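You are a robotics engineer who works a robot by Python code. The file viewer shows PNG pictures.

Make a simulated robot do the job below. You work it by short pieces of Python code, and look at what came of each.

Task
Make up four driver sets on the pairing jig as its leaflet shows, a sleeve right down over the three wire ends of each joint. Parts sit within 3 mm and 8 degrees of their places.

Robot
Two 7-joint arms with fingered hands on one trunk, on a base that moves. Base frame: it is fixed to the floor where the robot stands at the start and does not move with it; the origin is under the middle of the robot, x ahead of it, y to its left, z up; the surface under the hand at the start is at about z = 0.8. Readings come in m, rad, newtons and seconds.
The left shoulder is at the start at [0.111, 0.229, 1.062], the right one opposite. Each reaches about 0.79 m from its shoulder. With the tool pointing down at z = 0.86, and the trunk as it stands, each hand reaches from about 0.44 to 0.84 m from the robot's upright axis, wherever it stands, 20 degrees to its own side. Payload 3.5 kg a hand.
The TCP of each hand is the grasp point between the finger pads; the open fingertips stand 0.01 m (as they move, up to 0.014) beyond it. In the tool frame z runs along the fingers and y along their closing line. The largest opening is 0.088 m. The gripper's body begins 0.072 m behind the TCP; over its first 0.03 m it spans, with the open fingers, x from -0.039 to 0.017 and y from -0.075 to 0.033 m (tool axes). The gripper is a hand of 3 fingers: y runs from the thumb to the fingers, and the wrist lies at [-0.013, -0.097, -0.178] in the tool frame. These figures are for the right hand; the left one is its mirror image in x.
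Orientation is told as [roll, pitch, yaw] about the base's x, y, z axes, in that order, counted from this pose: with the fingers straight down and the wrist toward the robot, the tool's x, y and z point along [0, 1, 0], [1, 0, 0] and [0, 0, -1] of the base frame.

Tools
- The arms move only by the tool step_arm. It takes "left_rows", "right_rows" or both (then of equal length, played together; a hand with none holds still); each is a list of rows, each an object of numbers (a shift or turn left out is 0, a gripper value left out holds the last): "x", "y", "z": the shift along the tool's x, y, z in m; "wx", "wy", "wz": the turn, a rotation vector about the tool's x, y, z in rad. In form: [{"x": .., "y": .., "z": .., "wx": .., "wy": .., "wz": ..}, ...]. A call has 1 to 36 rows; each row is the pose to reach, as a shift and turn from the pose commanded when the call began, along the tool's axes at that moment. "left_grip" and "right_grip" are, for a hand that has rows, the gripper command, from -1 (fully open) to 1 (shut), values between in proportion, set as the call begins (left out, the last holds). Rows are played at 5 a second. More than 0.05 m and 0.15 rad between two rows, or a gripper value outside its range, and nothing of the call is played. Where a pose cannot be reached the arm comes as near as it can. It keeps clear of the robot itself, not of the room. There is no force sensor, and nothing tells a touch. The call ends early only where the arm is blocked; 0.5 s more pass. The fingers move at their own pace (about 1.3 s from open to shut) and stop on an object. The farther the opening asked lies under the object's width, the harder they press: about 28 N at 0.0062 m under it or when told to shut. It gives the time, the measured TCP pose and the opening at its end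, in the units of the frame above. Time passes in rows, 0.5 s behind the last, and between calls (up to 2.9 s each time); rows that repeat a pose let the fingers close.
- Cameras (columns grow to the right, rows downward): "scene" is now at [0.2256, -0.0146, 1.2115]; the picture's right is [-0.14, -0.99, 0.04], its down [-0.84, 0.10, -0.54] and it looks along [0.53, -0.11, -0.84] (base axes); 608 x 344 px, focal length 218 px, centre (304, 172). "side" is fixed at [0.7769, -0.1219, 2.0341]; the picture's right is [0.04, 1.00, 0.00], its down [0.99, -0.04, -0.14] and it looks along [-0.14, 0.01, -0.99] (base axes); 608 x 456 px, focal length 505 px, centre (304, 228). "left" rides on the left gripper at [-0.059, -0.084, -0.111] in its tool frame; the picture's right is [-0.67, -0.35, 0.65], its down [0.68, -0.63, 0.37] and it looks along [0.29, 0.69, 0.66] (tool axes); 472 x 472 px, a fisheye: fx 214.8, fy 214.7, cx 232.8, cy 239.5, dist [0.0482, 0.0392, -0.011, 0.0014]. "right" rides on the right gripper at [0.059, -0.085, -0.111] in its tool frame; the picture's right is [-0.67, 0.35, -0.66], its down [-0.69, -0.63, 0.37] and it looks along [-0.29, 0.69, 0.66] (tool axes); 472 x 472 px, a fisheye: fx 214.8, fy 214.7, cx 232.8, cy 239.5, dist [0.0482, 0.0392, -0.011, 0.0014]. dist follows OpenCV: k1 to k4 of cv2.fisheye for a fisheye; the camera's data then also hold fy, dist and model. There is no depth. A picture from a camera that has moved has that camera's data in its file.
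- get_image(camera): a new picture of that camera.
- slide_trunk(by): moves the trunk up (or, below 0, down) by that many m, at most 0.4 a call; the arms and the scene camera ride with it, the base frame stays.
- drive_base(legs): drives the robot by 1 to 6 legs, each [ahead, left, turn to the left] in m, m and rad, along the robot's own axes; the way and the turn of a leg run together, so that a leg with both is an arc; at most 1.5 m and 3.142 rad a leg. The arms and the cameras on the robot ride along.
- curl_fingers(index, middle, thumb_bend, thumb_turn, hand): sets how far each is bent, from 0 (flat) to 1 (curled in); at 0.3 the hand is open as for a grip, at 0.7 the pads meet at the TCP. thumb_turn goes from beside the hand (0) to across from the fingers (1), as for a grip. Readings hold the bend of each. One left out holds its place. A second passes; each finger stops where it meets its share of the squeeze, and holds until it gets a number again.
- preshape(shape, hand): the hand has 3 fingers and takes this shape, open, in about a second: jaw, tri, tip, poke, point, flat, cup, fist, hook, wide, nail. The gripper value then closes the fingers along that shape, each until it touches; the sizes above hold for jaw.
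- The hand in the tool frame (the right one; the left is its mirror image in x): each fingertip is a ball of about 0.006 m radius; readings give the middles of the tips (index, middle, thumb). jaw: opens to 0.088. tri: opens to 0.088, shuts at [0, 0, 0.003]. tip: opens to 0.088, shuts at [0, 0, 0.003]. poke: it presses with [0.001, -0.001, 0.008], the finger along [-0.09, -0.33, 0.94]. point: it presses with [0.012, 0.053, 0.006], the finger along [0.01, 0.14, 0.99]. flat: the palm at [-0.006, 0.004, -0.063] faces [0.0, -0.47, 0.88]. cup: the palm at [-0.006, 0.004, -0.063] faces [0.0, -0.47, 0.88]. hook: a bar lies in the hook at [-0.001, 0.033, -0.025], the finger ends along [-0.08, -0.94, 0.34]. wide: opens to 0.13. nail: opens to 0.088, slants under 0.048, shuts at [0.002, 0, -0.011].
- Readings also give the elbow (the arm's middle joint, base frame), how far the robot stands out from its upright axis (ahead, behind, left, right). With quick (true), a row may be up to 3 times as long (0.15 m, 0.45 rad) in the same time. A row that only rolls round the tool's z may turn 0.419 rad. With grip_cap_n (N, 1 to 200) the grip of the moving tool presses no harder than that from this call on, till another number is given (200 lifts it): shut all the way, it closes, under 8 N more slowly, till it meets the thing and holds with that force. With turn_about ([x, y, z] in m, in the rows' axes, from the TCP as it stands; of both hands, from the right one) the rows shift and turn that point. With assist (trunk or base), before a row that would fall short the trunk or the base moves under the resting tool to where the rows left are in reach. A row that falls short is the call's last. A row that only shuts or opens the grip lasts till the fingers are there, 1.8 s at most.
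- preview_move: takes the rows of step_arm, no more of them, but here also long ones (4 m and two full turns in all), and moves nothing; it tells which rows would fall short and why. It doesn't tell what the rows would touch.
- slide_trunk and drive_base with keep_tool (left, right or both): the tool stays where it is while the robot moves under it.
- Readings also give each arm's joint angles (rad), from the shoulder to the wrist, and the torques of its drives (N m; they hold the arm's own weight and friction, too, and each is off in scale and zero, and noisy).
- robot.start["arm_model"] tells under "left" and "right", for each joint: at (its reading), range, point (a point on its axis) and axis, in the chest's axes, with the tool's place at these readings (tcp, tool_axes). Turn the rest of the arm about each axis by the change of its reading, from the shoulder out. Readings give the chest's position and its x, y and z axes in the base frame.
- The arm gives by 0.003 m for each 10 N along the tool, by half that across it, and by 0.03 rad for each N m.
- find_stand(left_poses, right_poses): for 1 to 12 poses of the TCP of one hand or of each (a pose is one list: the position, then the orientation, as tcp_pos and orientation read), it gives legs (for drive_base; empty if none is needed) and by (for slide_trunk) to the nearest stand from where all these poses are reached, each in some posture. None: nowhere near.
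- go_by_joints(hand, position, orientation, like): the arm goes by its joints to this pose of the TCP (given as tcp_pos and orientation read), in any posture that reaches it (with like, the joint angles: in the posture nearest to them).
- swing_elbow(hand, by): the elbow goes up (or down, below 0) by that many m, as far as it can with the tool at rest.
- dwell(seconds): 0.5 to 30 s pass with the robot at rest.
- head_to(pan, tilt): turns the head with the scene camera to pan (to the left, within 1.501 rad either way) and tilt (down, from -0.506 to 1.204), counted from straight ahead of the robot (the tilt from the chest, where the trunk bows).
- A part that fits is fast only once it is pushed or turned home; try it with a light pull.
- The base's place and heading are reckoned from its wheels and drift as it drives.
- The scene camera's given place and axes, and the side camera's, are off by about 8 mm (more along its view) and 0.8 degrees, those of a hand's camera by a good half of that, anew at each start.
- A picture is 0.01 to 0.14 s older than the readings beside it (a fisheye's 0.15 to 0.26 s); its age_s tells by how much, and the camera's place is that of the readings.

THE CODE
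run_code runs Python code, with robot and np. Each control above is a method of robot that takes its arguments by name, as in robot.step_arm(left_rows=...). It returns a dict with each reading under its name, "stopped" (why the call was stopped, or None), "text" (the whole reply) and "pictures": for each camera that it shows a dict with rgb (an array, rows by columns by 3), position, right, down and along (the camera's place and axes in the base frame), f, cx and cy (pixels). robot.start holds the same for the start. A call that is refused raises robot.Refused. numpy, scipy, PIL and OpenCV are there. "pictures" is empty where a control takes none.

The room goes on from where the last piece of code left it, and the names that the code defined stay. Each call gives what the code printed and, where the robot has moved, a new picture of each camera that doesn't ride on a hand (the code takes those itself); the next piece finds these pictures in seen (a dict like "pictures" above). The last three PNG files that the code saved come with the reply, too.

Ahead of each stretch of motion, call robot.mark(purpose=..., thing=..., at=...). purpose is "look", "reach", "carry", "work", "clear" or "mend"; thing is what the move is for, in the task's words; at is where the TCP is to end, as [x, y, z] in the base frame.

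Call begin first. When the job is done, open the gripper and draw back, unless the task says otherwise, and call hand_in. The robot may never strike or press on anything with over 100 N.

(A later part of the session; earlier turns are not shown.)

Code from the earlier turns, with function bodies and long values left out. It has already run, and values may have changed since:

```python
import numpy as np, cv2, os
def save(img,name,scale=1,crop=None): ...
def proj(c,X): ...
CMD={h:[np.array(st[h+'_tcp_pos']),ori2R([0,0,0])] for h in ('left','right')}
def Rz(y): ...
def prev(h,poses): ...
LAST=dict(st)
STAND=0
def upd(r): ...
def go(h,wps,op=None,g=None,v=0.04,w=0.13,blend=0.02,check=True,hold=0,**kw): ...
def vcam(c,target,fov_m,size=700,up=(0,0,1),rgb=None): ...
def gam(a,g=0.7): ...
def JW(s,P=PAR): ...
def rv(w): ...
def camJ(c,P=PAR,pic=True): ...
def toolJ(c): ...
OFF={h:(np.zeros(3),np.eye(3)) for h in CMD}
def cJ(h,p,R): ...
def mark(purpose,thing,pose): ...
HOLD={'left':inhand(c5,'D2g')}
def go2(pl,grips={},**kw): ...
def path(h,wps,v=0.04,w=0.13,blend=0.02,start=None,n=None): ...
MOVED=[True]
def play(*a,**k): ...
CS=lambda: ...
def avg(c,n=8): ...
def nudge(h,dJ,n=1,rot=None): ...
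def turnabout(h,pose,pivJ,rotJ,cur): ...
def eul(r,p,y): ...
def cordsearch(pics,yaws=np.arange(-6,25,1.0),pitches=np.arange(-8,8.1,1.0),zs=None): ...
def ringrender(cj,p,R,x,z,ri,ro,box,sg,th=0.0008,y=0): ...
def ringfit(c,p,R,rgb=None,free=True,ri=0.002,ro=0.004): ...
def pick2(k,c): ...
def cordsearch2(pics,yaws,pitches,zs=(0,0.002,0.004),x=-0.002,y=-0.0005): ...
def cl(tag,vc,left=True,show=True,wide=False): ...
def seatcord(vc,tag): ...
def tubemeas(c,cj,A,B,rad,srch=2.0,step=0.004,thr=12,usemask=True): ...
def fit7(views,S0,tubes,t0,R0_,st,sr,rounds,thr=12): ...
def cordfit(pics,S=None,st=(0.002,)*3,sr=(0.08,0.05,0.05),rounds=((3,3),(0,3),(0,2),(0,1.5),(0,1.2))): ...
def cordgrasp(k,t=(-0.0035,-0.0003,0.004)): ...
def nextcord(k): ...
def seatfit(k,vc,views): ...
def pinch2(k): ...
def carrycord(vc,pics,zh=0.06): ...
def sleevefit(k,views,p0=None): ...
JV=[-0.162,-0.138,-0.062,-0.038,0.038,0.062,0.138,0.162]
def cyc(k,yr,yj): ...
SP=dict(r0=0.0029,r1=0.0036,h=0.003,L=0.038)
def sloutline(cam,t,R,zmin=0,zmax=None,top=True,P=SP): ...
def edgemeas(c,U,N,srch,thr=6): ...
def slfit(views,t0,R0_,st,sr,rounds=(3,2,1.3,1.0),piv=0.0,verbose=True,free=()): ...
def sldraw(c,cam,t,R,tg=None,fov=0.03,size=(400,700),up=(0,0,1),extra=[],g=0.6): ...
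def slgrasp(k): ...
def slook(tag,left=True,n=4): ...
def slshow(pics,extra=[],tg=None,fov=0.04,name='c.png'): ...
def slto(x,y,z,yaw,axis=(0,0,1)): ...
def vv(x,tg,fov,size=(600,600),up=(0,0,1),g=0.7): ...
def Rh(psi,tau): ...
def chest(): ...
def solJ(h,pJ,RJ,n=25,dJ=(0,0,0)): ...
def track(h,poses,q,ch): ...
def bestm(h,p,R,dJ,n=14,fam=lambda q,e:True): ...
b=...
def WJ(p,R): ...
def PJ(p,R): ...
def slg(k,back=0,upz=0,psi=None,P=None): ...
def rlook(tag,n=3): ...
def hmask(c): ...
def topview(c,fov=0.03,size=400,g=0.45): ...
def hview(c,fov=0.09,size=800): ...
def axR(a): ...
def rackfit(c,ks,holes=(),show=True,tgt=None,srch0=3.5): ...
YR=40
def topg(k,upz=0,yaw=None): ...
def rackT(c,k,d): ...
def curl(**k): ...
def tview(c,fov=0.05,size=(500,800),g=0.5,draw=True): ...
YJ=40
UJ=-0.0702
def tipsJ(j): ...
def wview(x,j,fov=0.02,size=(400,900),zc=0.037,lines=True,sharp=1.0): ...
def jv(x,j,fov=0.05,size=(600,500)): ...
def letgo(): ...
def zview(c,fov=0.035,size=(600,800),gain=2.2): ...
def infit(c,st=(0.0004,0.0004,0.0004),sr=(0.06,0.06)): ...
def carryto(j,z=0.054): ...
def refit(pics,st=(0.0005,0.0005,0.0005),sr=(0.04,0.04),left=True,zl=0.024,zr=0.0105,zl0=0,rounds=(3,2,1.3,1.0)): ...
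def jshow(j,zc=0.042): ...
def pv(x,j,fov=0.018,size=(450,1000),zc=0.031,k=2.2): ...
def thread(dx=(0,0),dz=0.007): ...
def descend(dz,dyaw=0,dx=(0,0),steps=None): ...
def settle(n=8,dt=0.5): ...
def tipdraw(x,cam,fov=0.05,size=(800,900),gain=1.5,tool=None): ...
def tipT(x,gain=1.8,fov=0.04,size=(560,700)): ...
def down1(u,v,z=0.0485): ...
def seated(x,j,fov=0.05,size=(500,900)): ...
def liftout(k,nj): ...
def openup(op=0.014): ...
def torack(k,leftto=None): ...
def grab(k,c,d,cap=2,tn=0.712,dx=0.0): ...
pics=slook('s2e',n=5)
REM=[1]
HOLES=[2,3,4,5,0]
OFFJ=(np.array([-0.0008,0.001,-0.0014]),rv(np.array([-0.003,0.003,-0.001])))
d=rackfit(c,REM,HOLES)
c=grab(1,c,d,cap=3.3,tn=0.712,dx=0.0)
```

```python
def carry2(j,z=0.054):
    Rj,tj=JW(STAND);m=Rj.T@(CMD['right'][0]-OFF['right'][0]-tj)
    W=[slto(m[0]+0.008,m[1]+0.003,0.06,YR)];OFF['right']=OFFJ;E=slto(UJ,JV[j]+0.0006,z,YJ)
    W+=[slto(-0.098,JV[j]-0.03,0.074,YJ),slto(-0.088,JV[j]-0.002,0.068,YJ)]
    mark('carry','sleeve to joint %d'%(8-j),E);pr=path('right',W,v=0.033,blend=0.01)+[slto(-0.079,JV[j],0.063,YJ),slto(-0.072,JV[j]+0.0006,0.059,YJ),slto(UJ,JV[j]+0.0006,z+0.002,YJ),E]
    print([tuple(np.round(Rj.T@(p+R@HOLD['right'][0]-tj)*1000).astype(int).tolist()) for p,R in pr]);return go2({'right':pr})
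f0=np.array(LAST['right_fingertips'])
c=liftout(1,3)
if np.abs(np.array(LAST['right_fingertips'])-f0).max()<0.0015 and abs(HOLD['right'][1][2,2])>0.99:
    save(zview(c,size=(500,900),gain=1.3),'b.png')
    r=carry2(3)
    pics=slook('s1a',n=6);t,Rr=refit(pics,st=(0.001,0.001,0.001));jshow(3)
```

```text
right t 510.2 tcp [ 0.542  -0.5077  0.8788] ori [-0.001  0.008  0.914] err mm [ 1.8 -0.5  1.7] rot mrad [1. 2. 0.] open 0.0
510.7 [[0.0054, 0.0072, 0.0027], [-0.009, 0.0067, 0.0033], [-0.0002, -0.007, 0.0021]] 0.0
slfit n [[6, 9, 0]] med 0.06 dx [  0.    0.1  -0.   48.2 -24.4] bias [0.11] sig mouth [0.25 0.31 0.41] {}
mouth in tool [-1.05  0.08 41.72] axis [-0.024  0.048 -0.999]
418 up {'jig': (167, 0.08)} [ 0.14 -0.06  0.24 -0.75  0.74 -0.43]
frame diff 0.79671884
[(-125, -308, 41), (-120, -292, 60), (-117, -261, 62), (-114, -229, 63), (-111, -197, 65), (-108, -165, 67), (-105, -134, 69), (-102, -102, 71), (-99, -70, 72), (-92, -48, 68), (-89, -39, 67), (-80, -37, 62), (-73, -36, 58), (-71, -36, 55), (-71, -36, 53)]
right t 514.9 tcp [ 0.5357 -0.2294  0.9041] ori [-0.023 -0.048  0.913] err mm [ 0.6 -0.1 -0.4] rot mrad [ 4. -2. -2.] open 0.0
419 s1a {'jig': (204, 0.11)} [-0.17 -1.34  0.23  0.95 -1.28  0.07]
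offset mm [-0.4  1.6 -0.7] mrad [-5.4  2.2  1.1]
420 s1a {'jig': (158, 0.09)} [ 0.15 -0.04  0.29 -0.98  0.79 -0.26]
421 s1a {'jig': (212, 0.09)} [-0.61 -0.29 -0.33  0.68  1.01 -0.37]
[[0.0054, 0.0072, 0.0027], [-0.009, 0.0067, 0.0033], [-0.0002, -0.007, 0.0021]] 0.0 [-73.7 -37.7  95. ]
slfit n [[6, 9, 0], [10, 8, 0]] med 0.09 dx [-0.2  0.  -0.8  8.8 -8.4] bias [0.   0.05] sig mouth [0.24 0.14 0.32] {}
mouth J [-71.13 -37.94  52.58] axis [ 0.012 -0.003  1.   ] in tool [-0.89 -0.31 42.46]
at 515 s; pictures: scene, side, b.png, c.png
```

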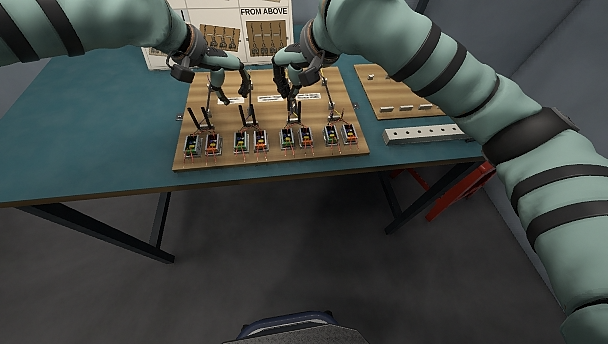

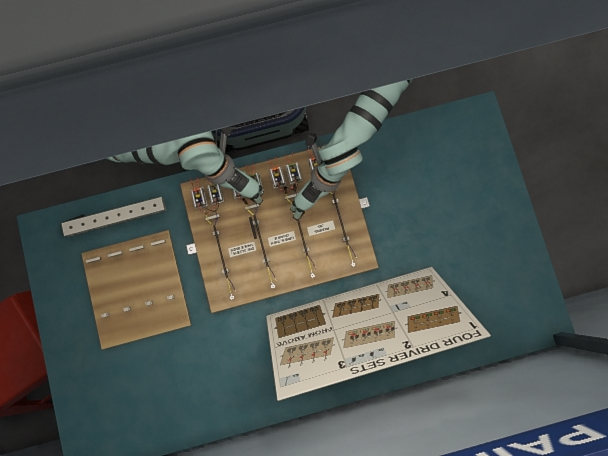

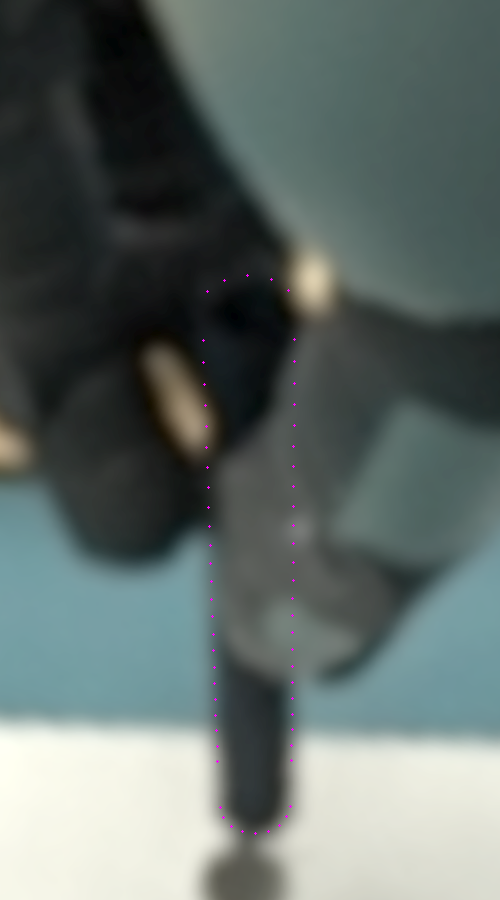

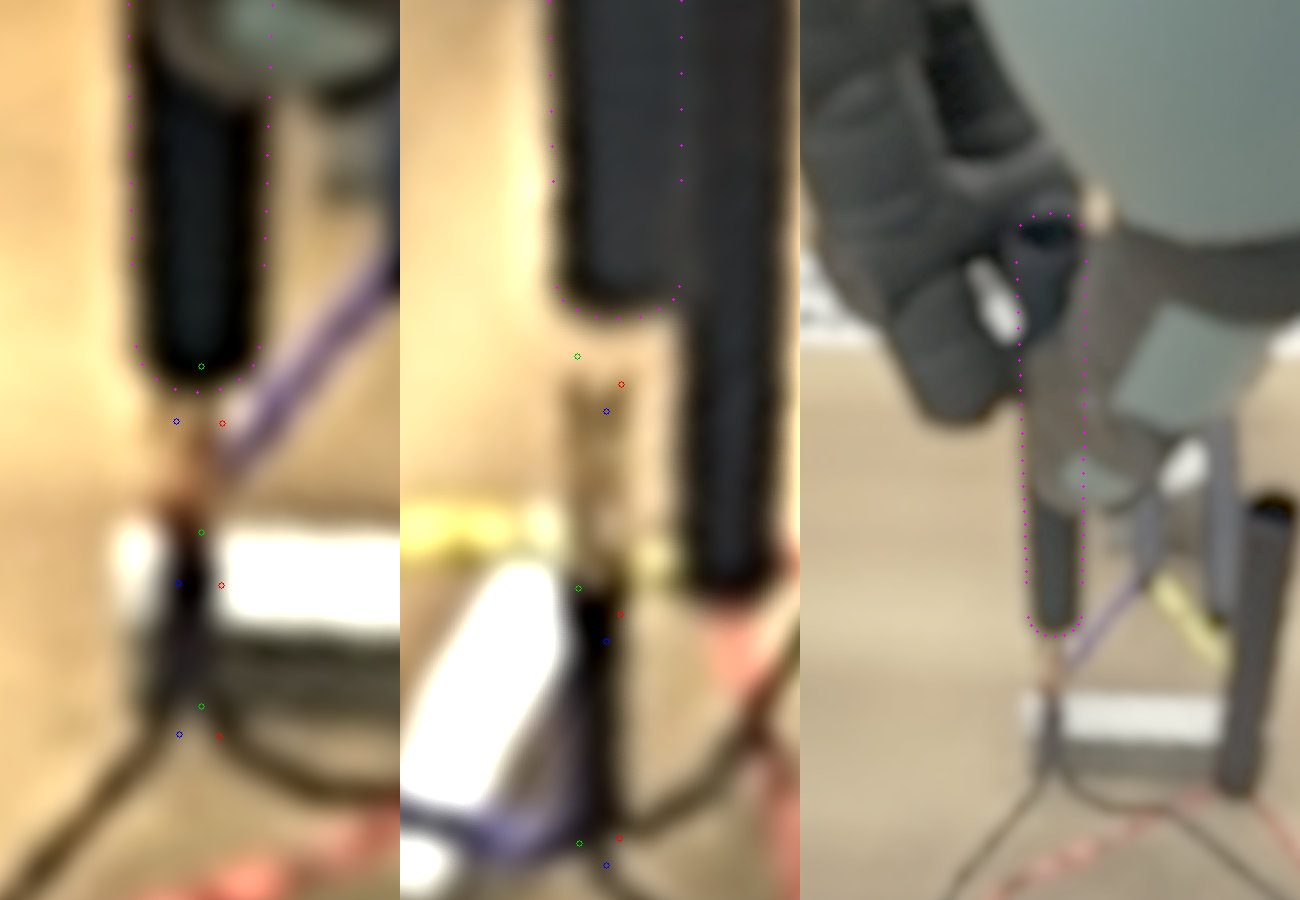

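```python
down1(-0.0705,-0.0374,0.0485)
pics=slook('s1b',n=6);t,Rr=refit(pics);jshow(3)
```

```text
right t 516.5 tcp [ 0.5367 -0.23    0.9032] ori [-0.026 -0.053  0.915] err mm [ 1.6 -1.4  2.9] rot mrad [ 6.  6. -2.] open 0.0
422 s1b {'jig': (205, 0.13)} [-1.42 -0.86 -0.68  0.44 -1.46 -0.54]
offset mm [-0.4  2.2 -2.3] mrad [-7.3 -3.9  2.4]
423 s1b {'jig': (155, 0.1)} [ 0.24 -0.03  0.31 -0.98  0.89 -0.15]
424 s1b {'jig': (211, 0.09)} [-0.58 -0.24 -0.36  0.5   1.06 -0.24]
[[0.0054, 0.0072, 0.0027], [-0.009, 0.0067, 0.0033], [-0.0002, -0.007, 0.0021]] 0.0 [-73.6 -37.6  92.4]
slfit n [[6, 9, 0], [10, 8, 0]] med 0.08 dx [-0.1  0.  -0.2 -2.3 -0.6] bias [-0.02  0.1 ] sig mouth [0.23 0.13 0.28] {}
mouth J [-70.71 -37.88  49.87] axis [ 0.004 -0.005  1.   ] in tool [-0.93 -0.25 42.66]
at 517 s; pictures: scene, side, c.png
```

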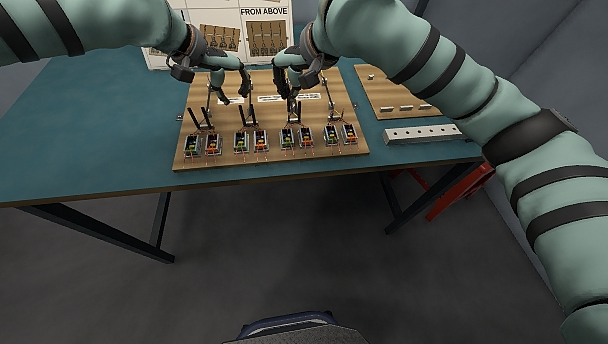

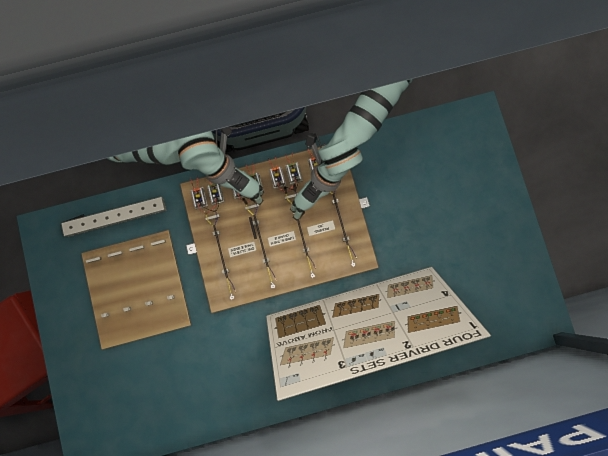

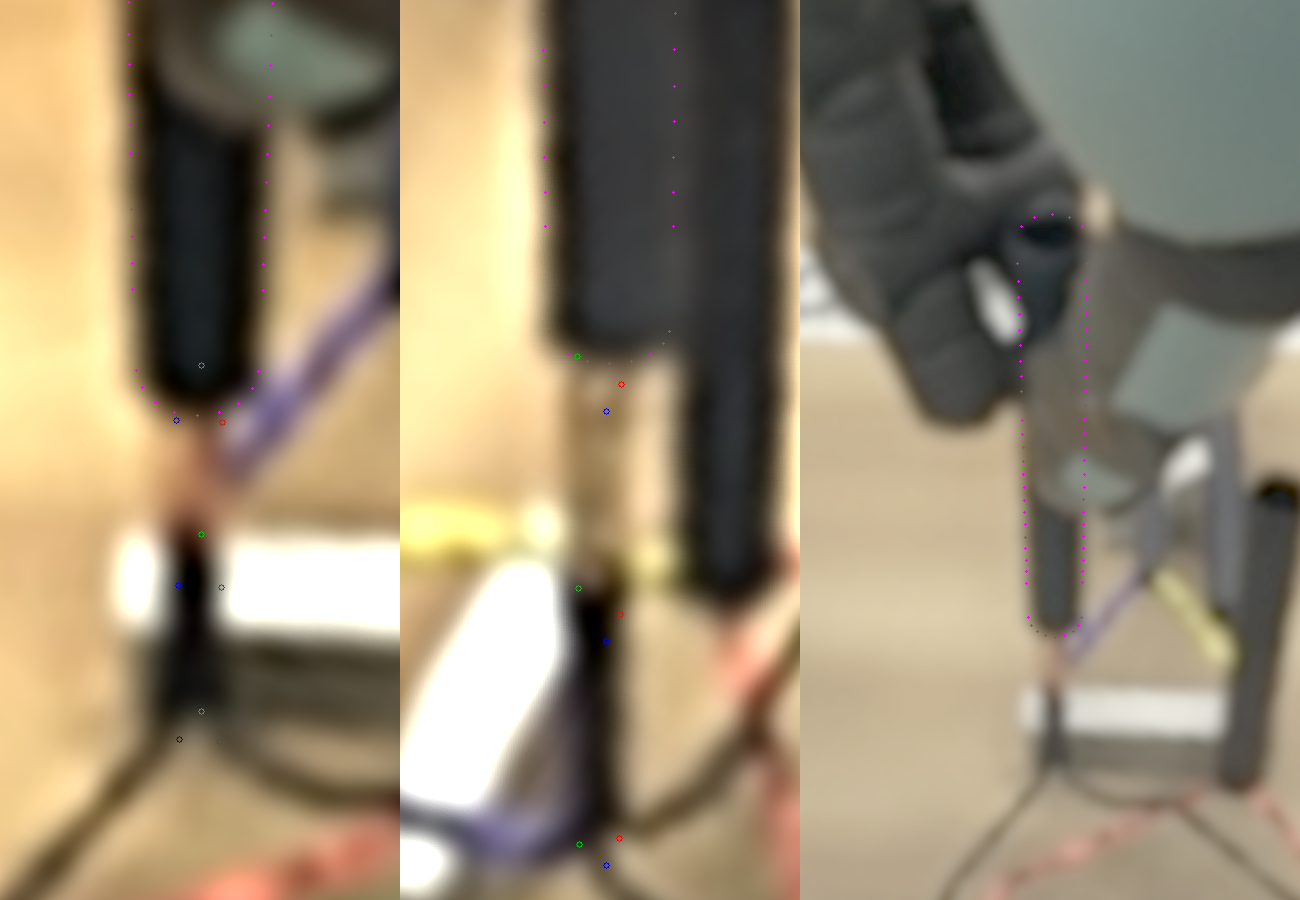

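```python
mark('work','sleeve down over the three wire ends',slto(-0.0702,-0.0373,0.0155,YJ))
thread((0.0002,0.0001),0.0075)
pics=slook('s1c',n=5);t,Rr=refit(pics);jshow(3,0.04)
```

```text
right t 518.2 tcp [ 0.5356 -0.23    0.8937] ori [-0.026 -0.053  0.915] err mm [ 0.4 -1.5  0.9] rot mrad [ 6.  6. -2.] open 0.0
425 s1c {'jig': (196, 0.1)} [-0.47 -0.84 -0.47  0.25 -1.46 -0.3 ]
offset mm [-0.3  1.6 -1.3] mrad [-7.2 -4.   2.3]
426 s1c {'jig': (150, 0.09)} [ 0.22 -0.03  0.32 -0.95  0.93 -0.27]
427 s1c {'jig': (210, 0.09)} [-0.58 -0.25 -0.34  0.49  1.11 -0.17]
[[0.0054, 0.0072, 0.0027], [-0.009, 0.0067, 0.0033], [-0.0002, -0.007, 0.0021]] 0.0 [-73.4 -36.9  83.9]
slfit n [[6, 9, 0], [10, 8, 0]] med 0.1 dx [ 0.1  0.  -0.3  0.6  5.7] bias [0.02 0.04] sig mouth [0.23 0.13 0.29] {}
mouth J [-70.49 -37.24  41.07] axis [ 0.001 -0.     1.   ] in tool [-1.02 -0.32 42.96]
at 519 s; pictures: scene, side, c.png
```

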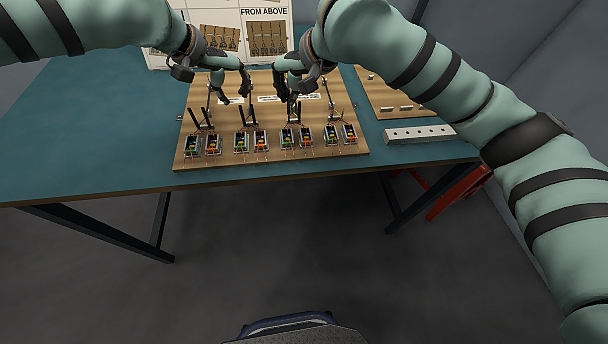

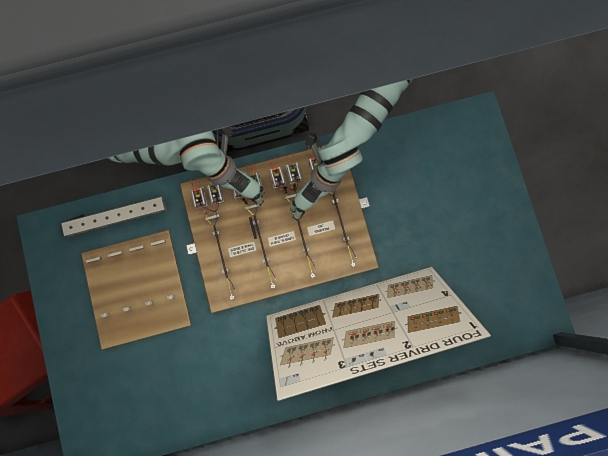

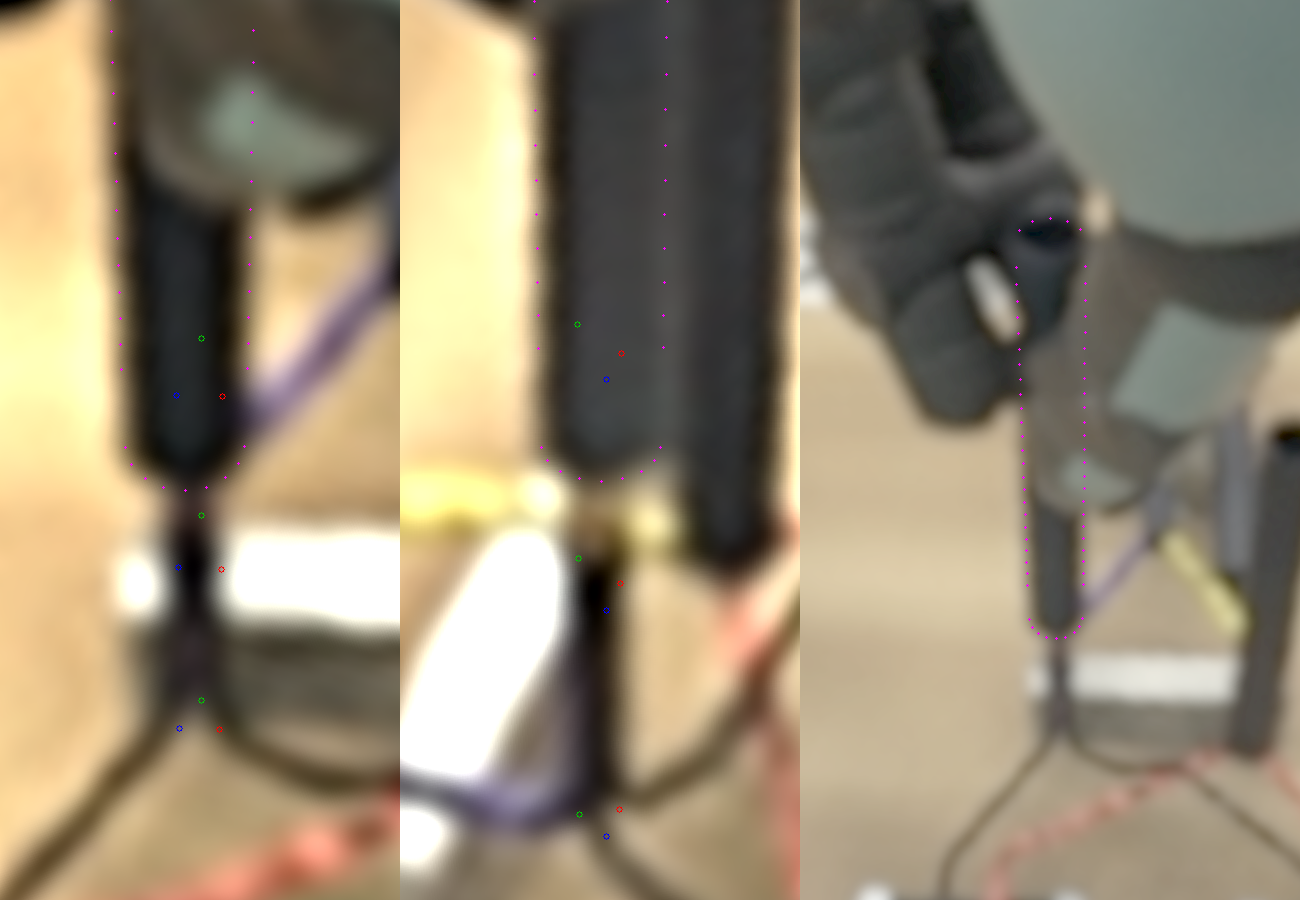

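```python
descend(0.0262,dx=(0.0001,-0.0001))
pics=slook('s1e',n=5);t,Rr=refit(pics,zl=0.02,st=(0.0005,0.0005,0.0008));jshow(3,0.025)
save(np.clip(pics[0]['avg'],0,255).astype(np.uint8),'b.png')
```

```text
right t 521.1 tcp [ 0.5372 -0.2286  0.8687] ori [-0.026 -0.053  0.915] err mm [ 1.8 -0.   2.1] rot mrad [ 6.  6. -2.] open 0.0
428 s1e {'jig': (186, 0.13)} [-1.24 -1.15 -1.18  0.09 -0.5   0.2 ]
offset mm [-0.6  1.3 -1.8] mrad [-6.7 -4.5  2.7]
429 s1e {'jig': (138, 0.1)} [ 0.21 -0.07  0.3  -0.84  0.93 -0.27]
430 s1e {'jig': (205, 0.09)} [-0.58 -0.24 -0.33  0.61  1.06 -0.41]
[[0.0054, 0.0072, 0.0027], [-0.009, 0.0067, 0.0033], [-0.0002, -0.007, 0.0021]] 0.0 [-73.  -36.7  58.2]
slfit n [[6, 9, 0], [15, 9, 0]] med 0.1 dx [0.1 0.1 0.1 0.1 1.5] bias [0.06 0.03] sig mouth [0.17 0.14 0.26] {}
mouth J [-70.14 -37.14  15.46] axis [0.001 0.001 1.   ] in tool [-1.   -0.43 42.83]
at 522 s; pictures: scene, side, c.png, b.png
```

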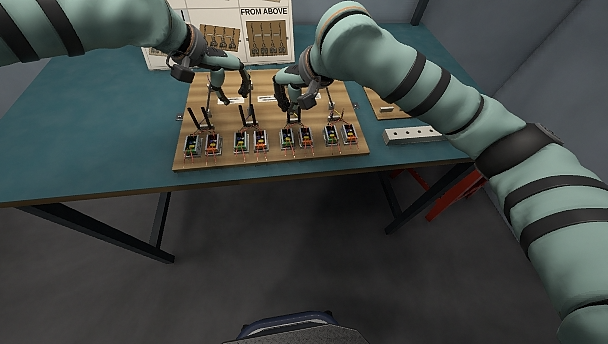

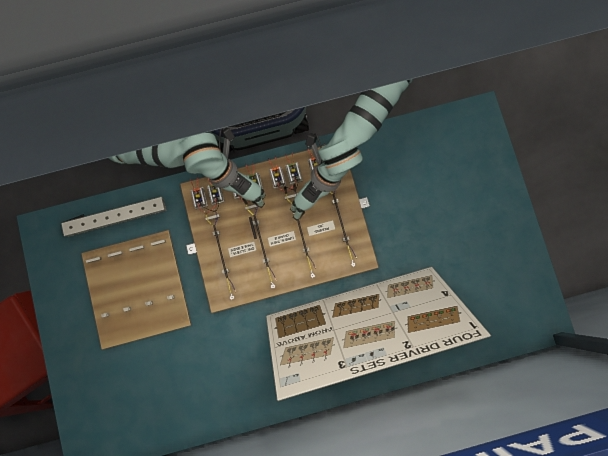

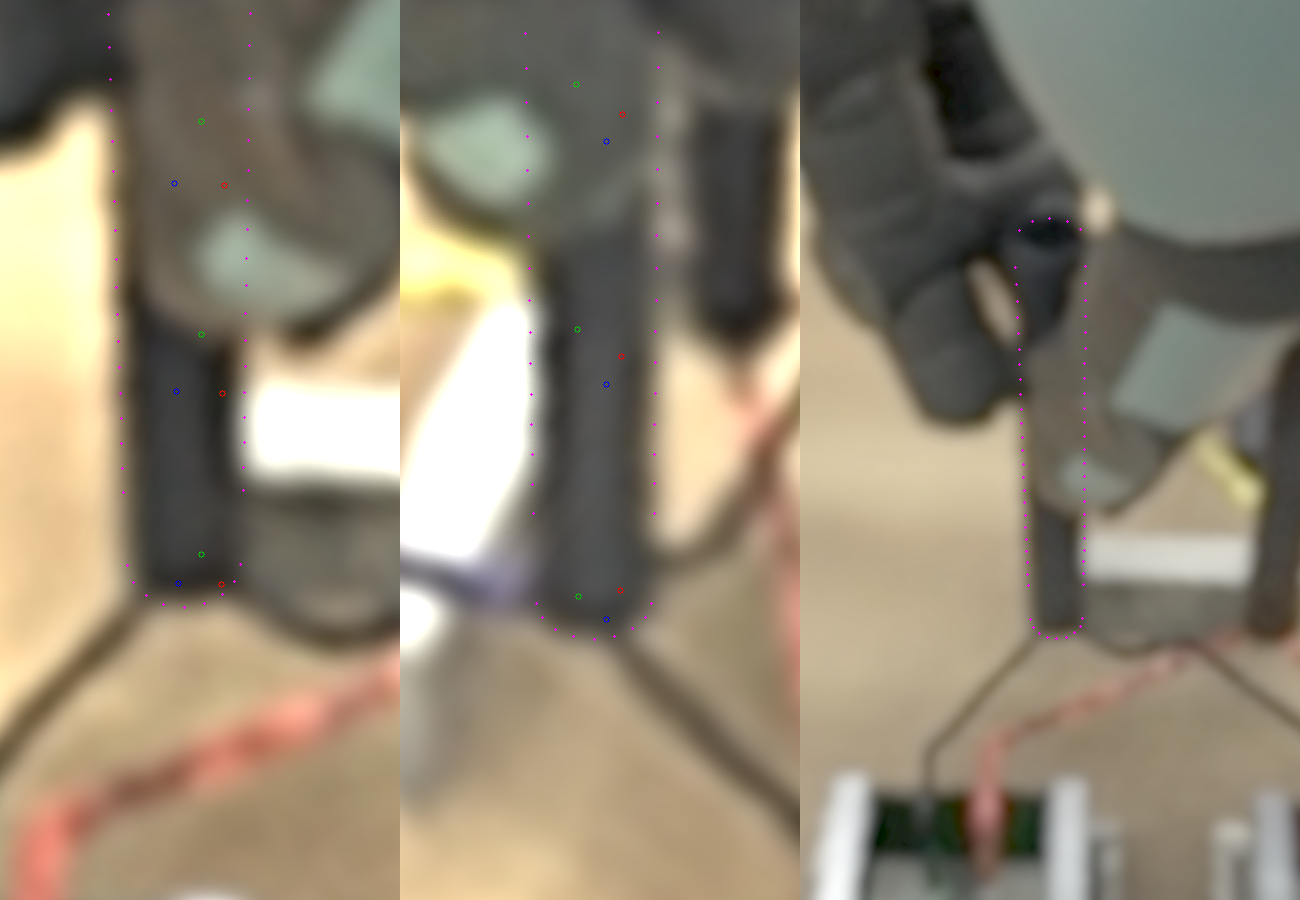

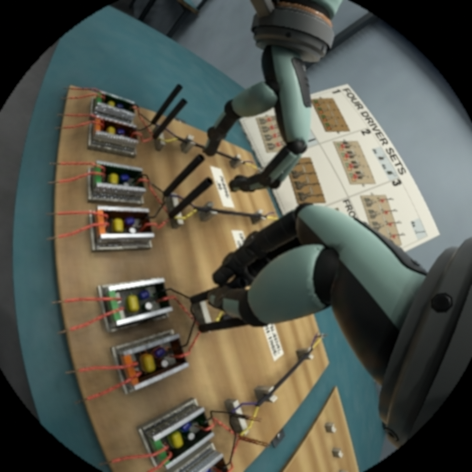

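```python
c,s,l=pics;c['avg']=avg(c,14);lp,lR=toolJ(l)
def sideview(x,tp_,tR_,tips,fov=0.07,size=(1100,900),gain=1.5,tg=(0,0,-0.008)):
    cam=camJ(x);v=vcam(cam,tp_+tR_@np.array(tg),fov,size,up=-tR_[:,2],rgb=x['avg']);im=v['rgb'].astype(np.float32);im=im+0.8*(im-cv2.GaussianBlur(im,(0,0),size[0]/fov*0.0012));im=np.ascontiguousarray(gam(np.clip(im*gain,0,255).astype(np.uint8),0.65))
    for f in tips:
        P=tp_+tR_@np.array(f);cv2.circle(im,tuple(np.round(proj(v,P)).astype(int)),int(0.006*v['f']/np.linalg.norm(P-v['position'])),(0,255,0),1)
    print('view dir in tool',np.round(tR_.T@v['along'],2),'dist',np.linalg.norm(tp_-v['position']));return im
save(sideview(c,lp,lR,LAST['left_fingertips']),'c.png')
```

```text
frame diff 9.17714
view dir in tool [ 0.9  -0.05  0.43] dist 0.2155510304423505
at 522 s; pictures: c.png
```

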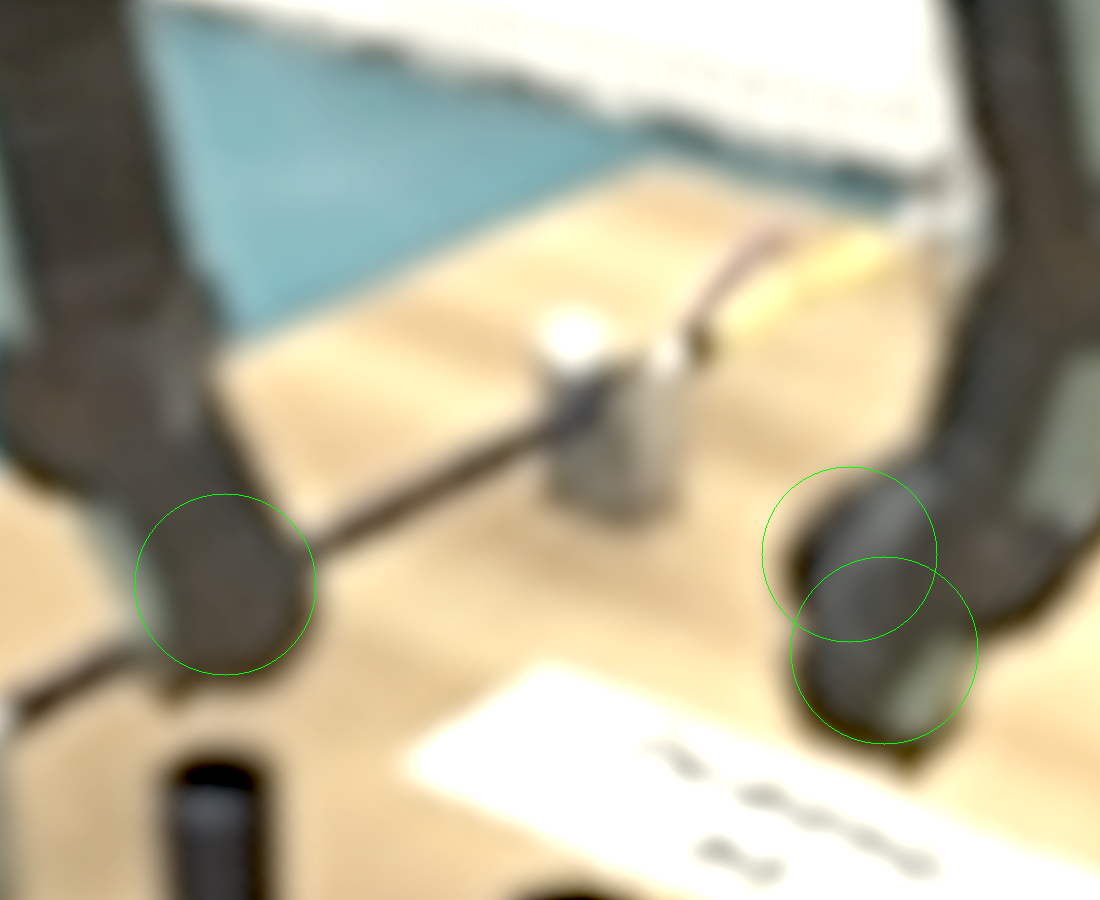

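```python
openup()
RP=eul(22,0,0)@Rz(np.radians(15));print(np.round(RP@[-0.09,-0.33,0.94],2),np.round(RP[:,2],2))
BALL=np.array([0.0015,0.001,0.0024])
def ballto(x,y,z,R=None):
    R=RP if R is None else R;return cJ('right',np.array([x,y,z])-R@BALL,R)
pr=[nudge('right',(0,0,z)) for z in (0.006,0.018,0.032)]
H=ballto(0.0,-0.066,0.05)
pr+=path('right',[cJ('right',(-0.045,-0.045,0.096),Rz(np.radians(35))),H],v=0.025,blend=0.01,start=pr[-1])
Rj,tj=JW(STAND);print([tuple(np.round(Rj.T@(p-tj)*1000).astype(int).tolist()) for p,R in pr])
print(prev('right',pr+[ballto(-0.003,-0.059,0.008),ballto(-0.003,-0.095,0.008)]))
```

```text
right t 522.3 tcp [ 0.5372 -0.2286  0.8688] ori [-0.026 -0.053  0.915] err mm [ 1.8 -0.   2.2] rot mrad [ 6.  6. -2.] open 0.0036
0.0124
[-0.3   0.19 -0.94] [ 0.    0.37 -0.93]
[(-73, -35, 62), (-73, -35, 74), (-73, -35, 88), (-63, -38, 91), (-44, -44, 92), (-34, -50, 83), (-24, -55, 73), (-14, -60, 63), (-4, -66, 53), (-1, -67, 50)]
every row is in reach
right fingertips at the last pose, as now bent (base frame): [[0.626, -0.262, 0.82], [0.632, -0.273, 0.814], [0.606, -0.278, 0.815]]
at 523 s; pictures: scene, side
```

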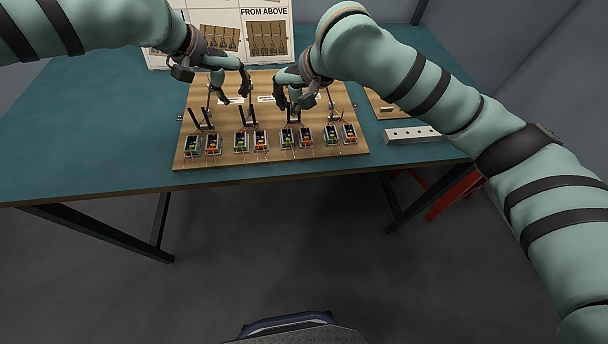

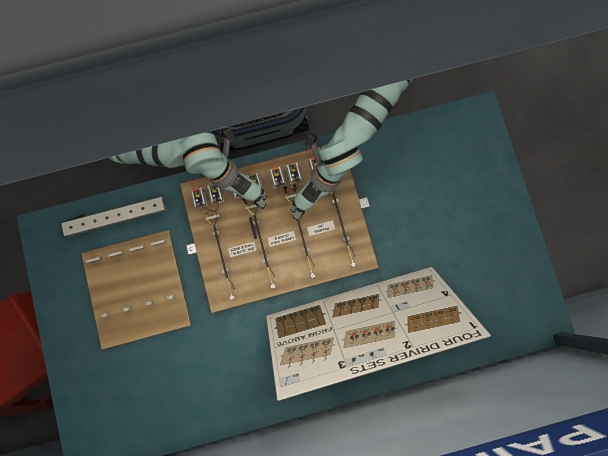

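```python
RP=rv(np.radians([14,0,0]))@rv(np.radians([0,5,0]))@Rz(np.radians(5));print(np.round(RP@[-0.09,-0.33,0.94],2),np.round(RP[:,2],2))
for cx in (-0.039,0.017): print(np.round((np.array([-0.003,-0.059,0.008])+RP@[cx,-0.075,-0.072])*1000))
pr=[nudge('right',(0,0,z)) for z in (0.006,0.018,0.032)]
H=ballto(0.002,-0.066,0.045)
pr+=path('right',[cJ('right',(-0.035,-0.045,0.098),Rz(np.radians(25))),H],v=0.025,blend=0.01,start=pr[-1])
print([tuple(np.round(Rj.T@(p-tj)*1000).astype(int).tolist()) for p,R in pr])
t=prev('right',pr+[ballto(-0.003,-0.059,0.008),ballto(-0.003,-0.095,0.008)]);print(t)
if 'fall short' not in t:
    mark('mend','fallen sleeve beside cord 3',ballto(-0.003,-0.059,0.011))
    play({'right':pr})
    upd(robot.preshape(shape='poke',hand='right'));MOVED[0]=True
    pics=slook('poke',n=5);c,s,l=pics;print(LAST['right_fingertips'],LAST['right_opening'],LAST['right_shape'])
    tp,tR=toolJ(c)
    save(np.hstack([vv(c,(-0.003,-0.062,0.03),0.1,size=(700,800))['im'],vv(l,(-0.003,-0.062,0.03),0.1,size=(700,800))['im']]),'c.png')
```

```text
[-0.4   0.1  -0.91] [-0.09  0.24 -0.97]
[ -68. -122.   73.]
[-73. -68.  87.]
[(-73, -35, 62), (-73, -35, 74), (-73, -35, 88), (-65, -37, 90), (-48, -41, 94), (-33, -45, 92), (-22, -52, 78), (-12, -58, 64), (-2, -65, 50), (1, -67, 45)]
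every row is in reach
right fingertips at the last pose, as now bent (base frame): [[0.627, -0.263, 0.817], [0.631, -0.276, 0.813], [0.605, -0.277, 0.817]]
right t 525.3 tcp [ 0.6152 -0.2427  0.8574] ori [0.243 0.065 0.329] err mm [0.5 0.6 2. ] rot mrad [-2.  4.  4.] open 0.0129
431 poke {'jig': (183, 0.1)} [-0.44 -1.02 -0.27  0.66 -1.65  0.56]
offset mm [-0.8  1.3 -2. ] mrad [ 0.1  0.3 -3.5]
432 poke {'jig': (161, 0.09)} [ 0.24 -0.04  0.31 -0.95  0.94 -0.13]
433 poke {'jig': (202, 0.09)} [-0.64 -0.25 -0.38  0.66  0.95 -0.36]
[[0.0019, 0.0002, 0.0021], [-0.0077, -0.0029, -0.0391], [0.0055, -0.0018, -0.0339]] 0.0 [  1.5 -68.2  47.2]
[[0.0019, 0.0002, 0.0021], [-0.0077, -0.0029, -0.0391], [0.0055, -0.0018, -0.0339]] 0.0 poke
at 527 s; pictures: scene, side, c.png
```

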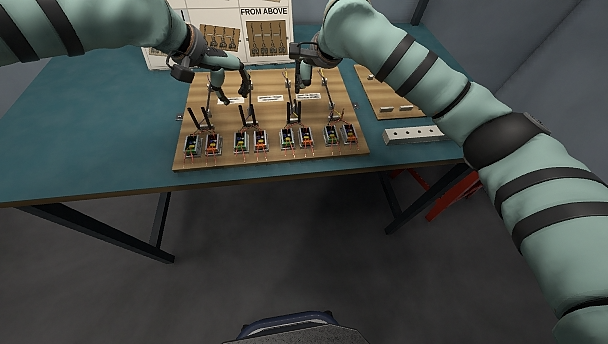

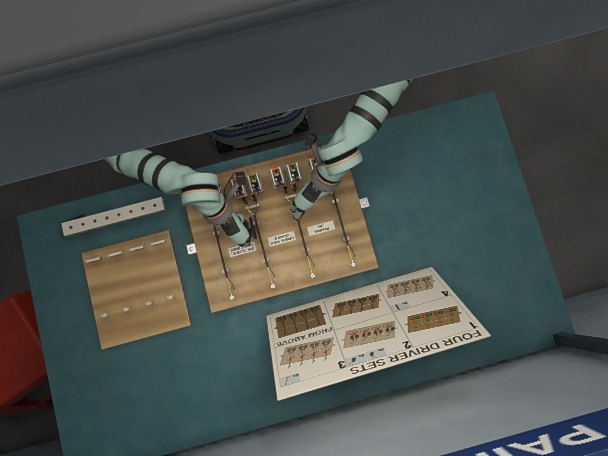

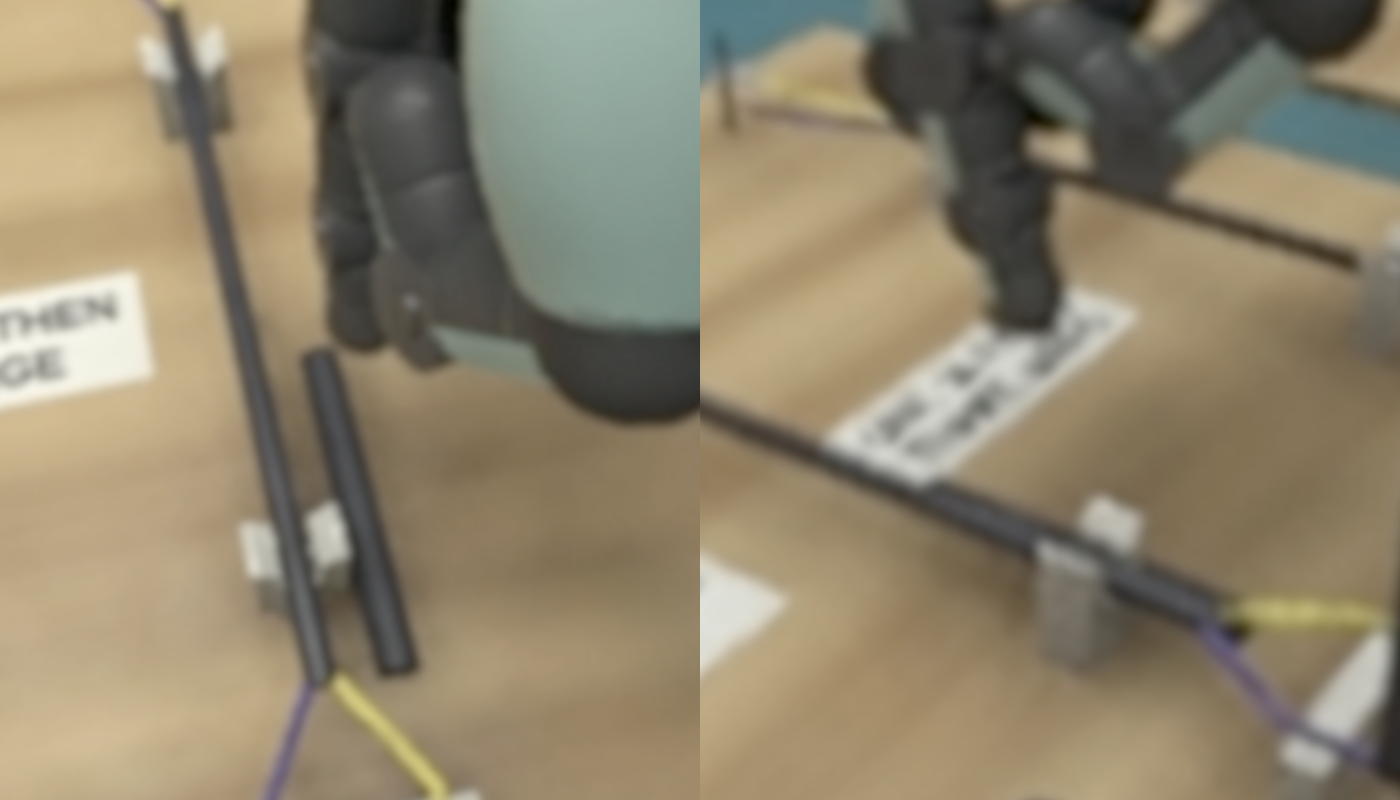

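```python
def liefit(c,t0,ax,z=0.00305,st=0.002,extra=[],rounds=(3.5,2.5,1.5,1.0),o={}):
    c['dark']=120;c.pop('_G',None)
    ax=np.r_[ax[:2],0];ax/=np.linalg.norm(ax);up_=np.array([0,0,1.]);R0=np.stack([up_,np.cross(ax,up_),ax],1)
    t,R=slfit([(c,camJ(c),o)]+extra,np.r_[t0[:2],z],R0,(0.00005,st,st),(0.05,0.001),piv=0.0275,rounds=rounds)
    print('end a',np.round(t*1000,1),'end b',np.round((t+R[:,2]*0.055)*1000,1),'dir deg',round(np.degrees(np.arctan2(R[1,2],R[0,2])),1));return t,R
def lieshow(x,t,R,tg=None,fov=0.1,size=(700,800),up=(0,0,1),pts=[]):
    v=vv(x,t+R[:,2]*0.0275 if tg is None else tg,fov,size=size,up=up)
    for u in proj(v,sloutline(camJ(x),t,R)[0]): cv2.circle(v['im'],tuple(np.round(u).astype(int)),1,(255,0,255),-1)
    for P,r_ in pts: cv2.circle(v['im'],tuple(np.round(proj(v,P)).astype(int)),int(r_*v['f']/np.linalg.norm(P-v['position'])),(0,255,0),1)
    return v['im']
c.pop('_valid',None);tA,RA=liefit(c,(-0.0364,-0.0613),(1,0))
def ballJ(c,i=0): tp,tR=toolJ(c);return tp+tR@np.array(c['state']['right_fingertips'][i])
b=ballJ(c);print(b)
save(np.hstack([lieshow(c,tA,RA,tg=(-0.003,-0.062,0.02),pts=[(b,0.006)]),lieshow(l,tA,RA,tg=(-0.003,-0.062,0.02),pts=[(b,0.006)])]),'c.png')
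```

```text
Traceback (most recent call last):
  File "code247", line 11, in <module>
    c.pop('_valid',None);tA,RA=liefit(c,(-0.0364,-0.0613),(1,0))
                               ~~~~~~^^^^^^^^^^^^^^^^^^^^^^^^^^^
  File "code247", line 3, in liefit
    ax=np.r_[ax[:2],0];ax/=np.linalg.norm(ax);up_=np.array([0,0,1.]);R0=np.stack([up_,np.cross(ax,up_),ax],1)
                       ^^^^^^^^^^^^^^^^^^^^^^
numpy._core._exceptions._UFuncOutputCastingError: Cannot cast ufunc 'divide' output from dtype('float64') to dtype('int64') with casting rule 'same_kind'
at 527 s; pictures: none, as the robot has not moved
```

```python
tA,RA=liefit(c,(-0.0364,-0.0613),(1.,0.))
def ballJ(c,i=0): tp,tR=toolJ(c);return tp+tR@np.array(c['state']['right_fingertips'][i])
b=ballJ(c);print(b)
save(np.hstack([lieshow(c,tA,RA,tg=(-0.003,-0.062,0.02),pts=[(b,0.006)]),lieshow(l,tA,RA,tg=(-0.003,-0.062,0.02),pts=[(b,0.006)])]),'c.png')
```

```text
slfit n [[45, 4, 2]] med 0.11 dx [-0.   0.5  0.2  2.4 -0. ] bias [0.41] sig mouth [0.36 0.12 0.06] {}
end a [-36.2 -61.8   3.1] end b [ 18.8 -61.7   3. ] dir deg 0.1
[ 0.0014 -0.0659  0.0456]
at 527 s; pictures: c.png
```

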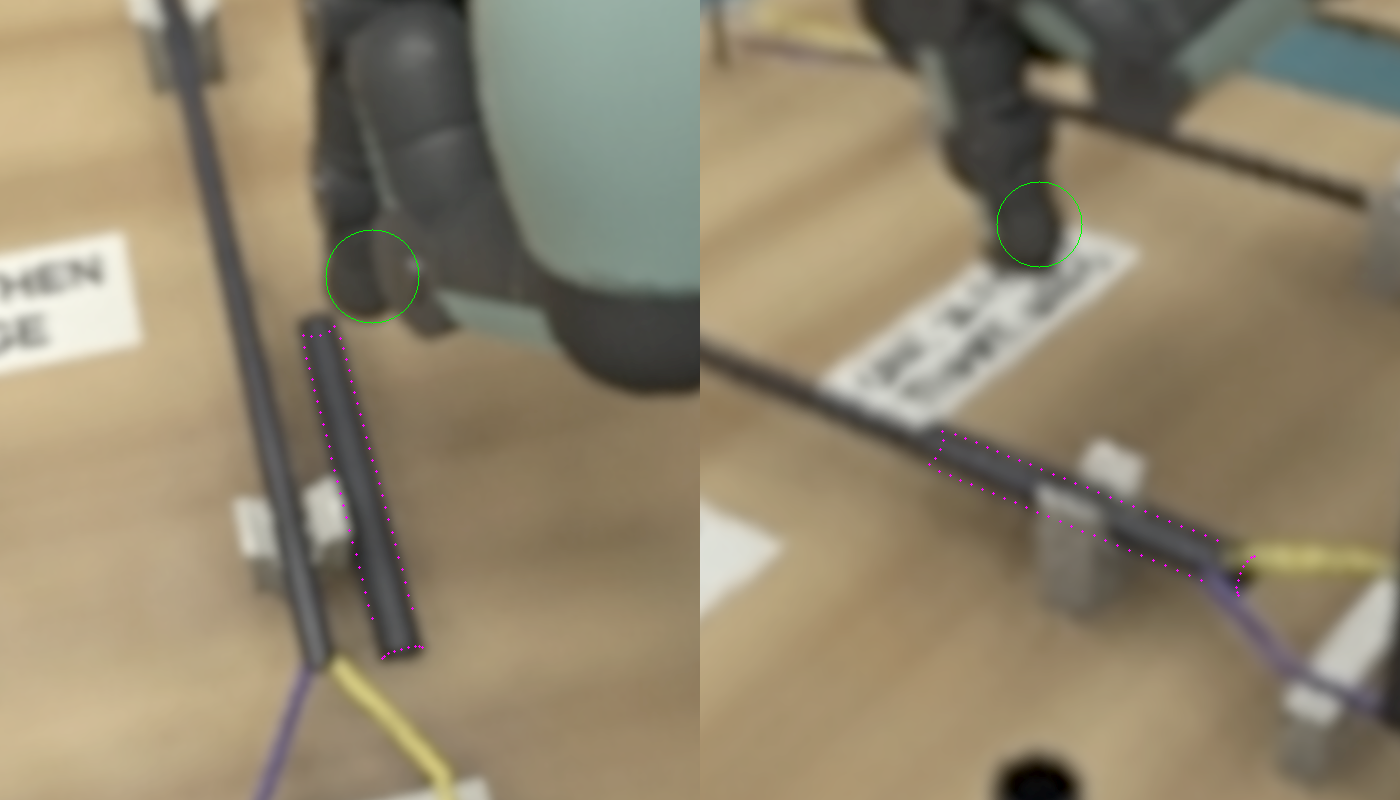

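```python
def sloutline(cam,t,R,zmin=0,zmax=None,top=True,P=SP):
    ax=R[:,2];d=cam['position']-(t+ax*0.01);e=np.cross(ax,d);e/=np.linalg.norm(e);f=np.cross(e,ax);X=[];Tg=[];kind=[]
    for z in np.arange(0.006,P['L']-0.002,0.002):
        if z<zmin or (zmax and z>zmax): continue
        for s in (1,-1): X.append(t+ax*z+s*e*P['r0']);Tg.append(t+ax*z);kind.append(0)
    sa=1 if (cam['position']-t)@ax>0 else -1;sb=1 if (cam['position']-t-ax*P['L'])@ax>0 else -1
    if zmin<=0:
        for ph in np.linspace(0.1,np.pi-0.1,9): X.append(t+P['r1']*(np.cos(ph)*e+sa*np.sin(ph)*f));Tg.append(t+ax*0.001);kind.append(1)
    if top and not zmax:
        for ph in np.linspace(0.5,np.pi-0.5,5): X.append(t+ax*P['L']+P['r0']*(np.cos(ph)*e-sb*np.sin(ph)*f));Tg.append(t+ax*(P['L']-0.001));kind.append(2)
    X=np.array(X);Tg=np.array(Tg);kind=np.array(kind);U=proj(cam,X)
    tang=np.where((kind==0)[:,None],ax,np.cross(ax,X-Tg)/0.003);T=proj(cam,X+tang*1e-4)-U;N=np.stack([-T[:,1],T[:,0]],1);N/=np.linalg.norm(N,axis=1)[:,None]
    N*=np.sign(((U-proj(cam,Tg))*N).sum(1))[:,None];return X,U,N,kind
tA,RA=liefit(c,tA,RA[:,2])
BALL=np.array([0.0022,0.001,0.0022])
go('right',[ballto(-0.002,-0.0600,0.022),ballto(-0.002,-0.0597,0.0148)],v=0.01,blend=0.004)
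def pokeshow(tg=(-0.003,-0.062,0.012),fov=0.06):
    c,s,l=pics;b=ballJ(c);print('ball',np.round(b*1000,1))
    save(np.hstack([lieshow(c,tA,RA,tg=tg,fov=fov,pts=[(b,0.005)]),lieshow(l,tA,RA,tg=tg,fov=fov,pts=[(b,0.005)])]),'c.png')
pics=slook('poke2',n=5);pokeshow()
```

```text
slfit n [[46, 9, 5]] med 0.1 dx [ 0.  -0.  -0.1  0.4  0. ] bias [0.41] sig mouth [0.13 0.12 0.06] {}
end a [-36.4 -61.9   3.1] end b [ 18.6 -61.7   3.1] dir deg 0.2
right t 528.6 tcp [ 0.6107 -0.2378  0.8279] ori [0.253 0.058 0.323] err mm [1.3 0.7 3.2] rot mrad [ 3. -5.  3.] open 0.0
434 poke2 {'jig': (180, 0.11)} [-0.2  -2.   -0.08  0.13 -2.16  0.39]
offset mm [-1.2  1.5 -2.9] mrad [-3.   4.4 -1.7]
435 poke2 {'jig': (146, 0.11)} [ 0.3  -0.05  0.22 -0.98  0.79 -0.  ]
436 poke2 {'jig': (196, 0.1)} [-0.87 -0.69 -0.5   0.42  0.83 -0.47]
[[0.0019, -0.0006, 0.0032], [-0.0077, -0.0029, -0.0391], [0.0055, -0.0018, -0.0339]] 0.0 [ -2.3 -62.7  17.3]
ball [ -3.3 -60.2  14.7]
at 529 s; pictures: scene, side, c.png
```

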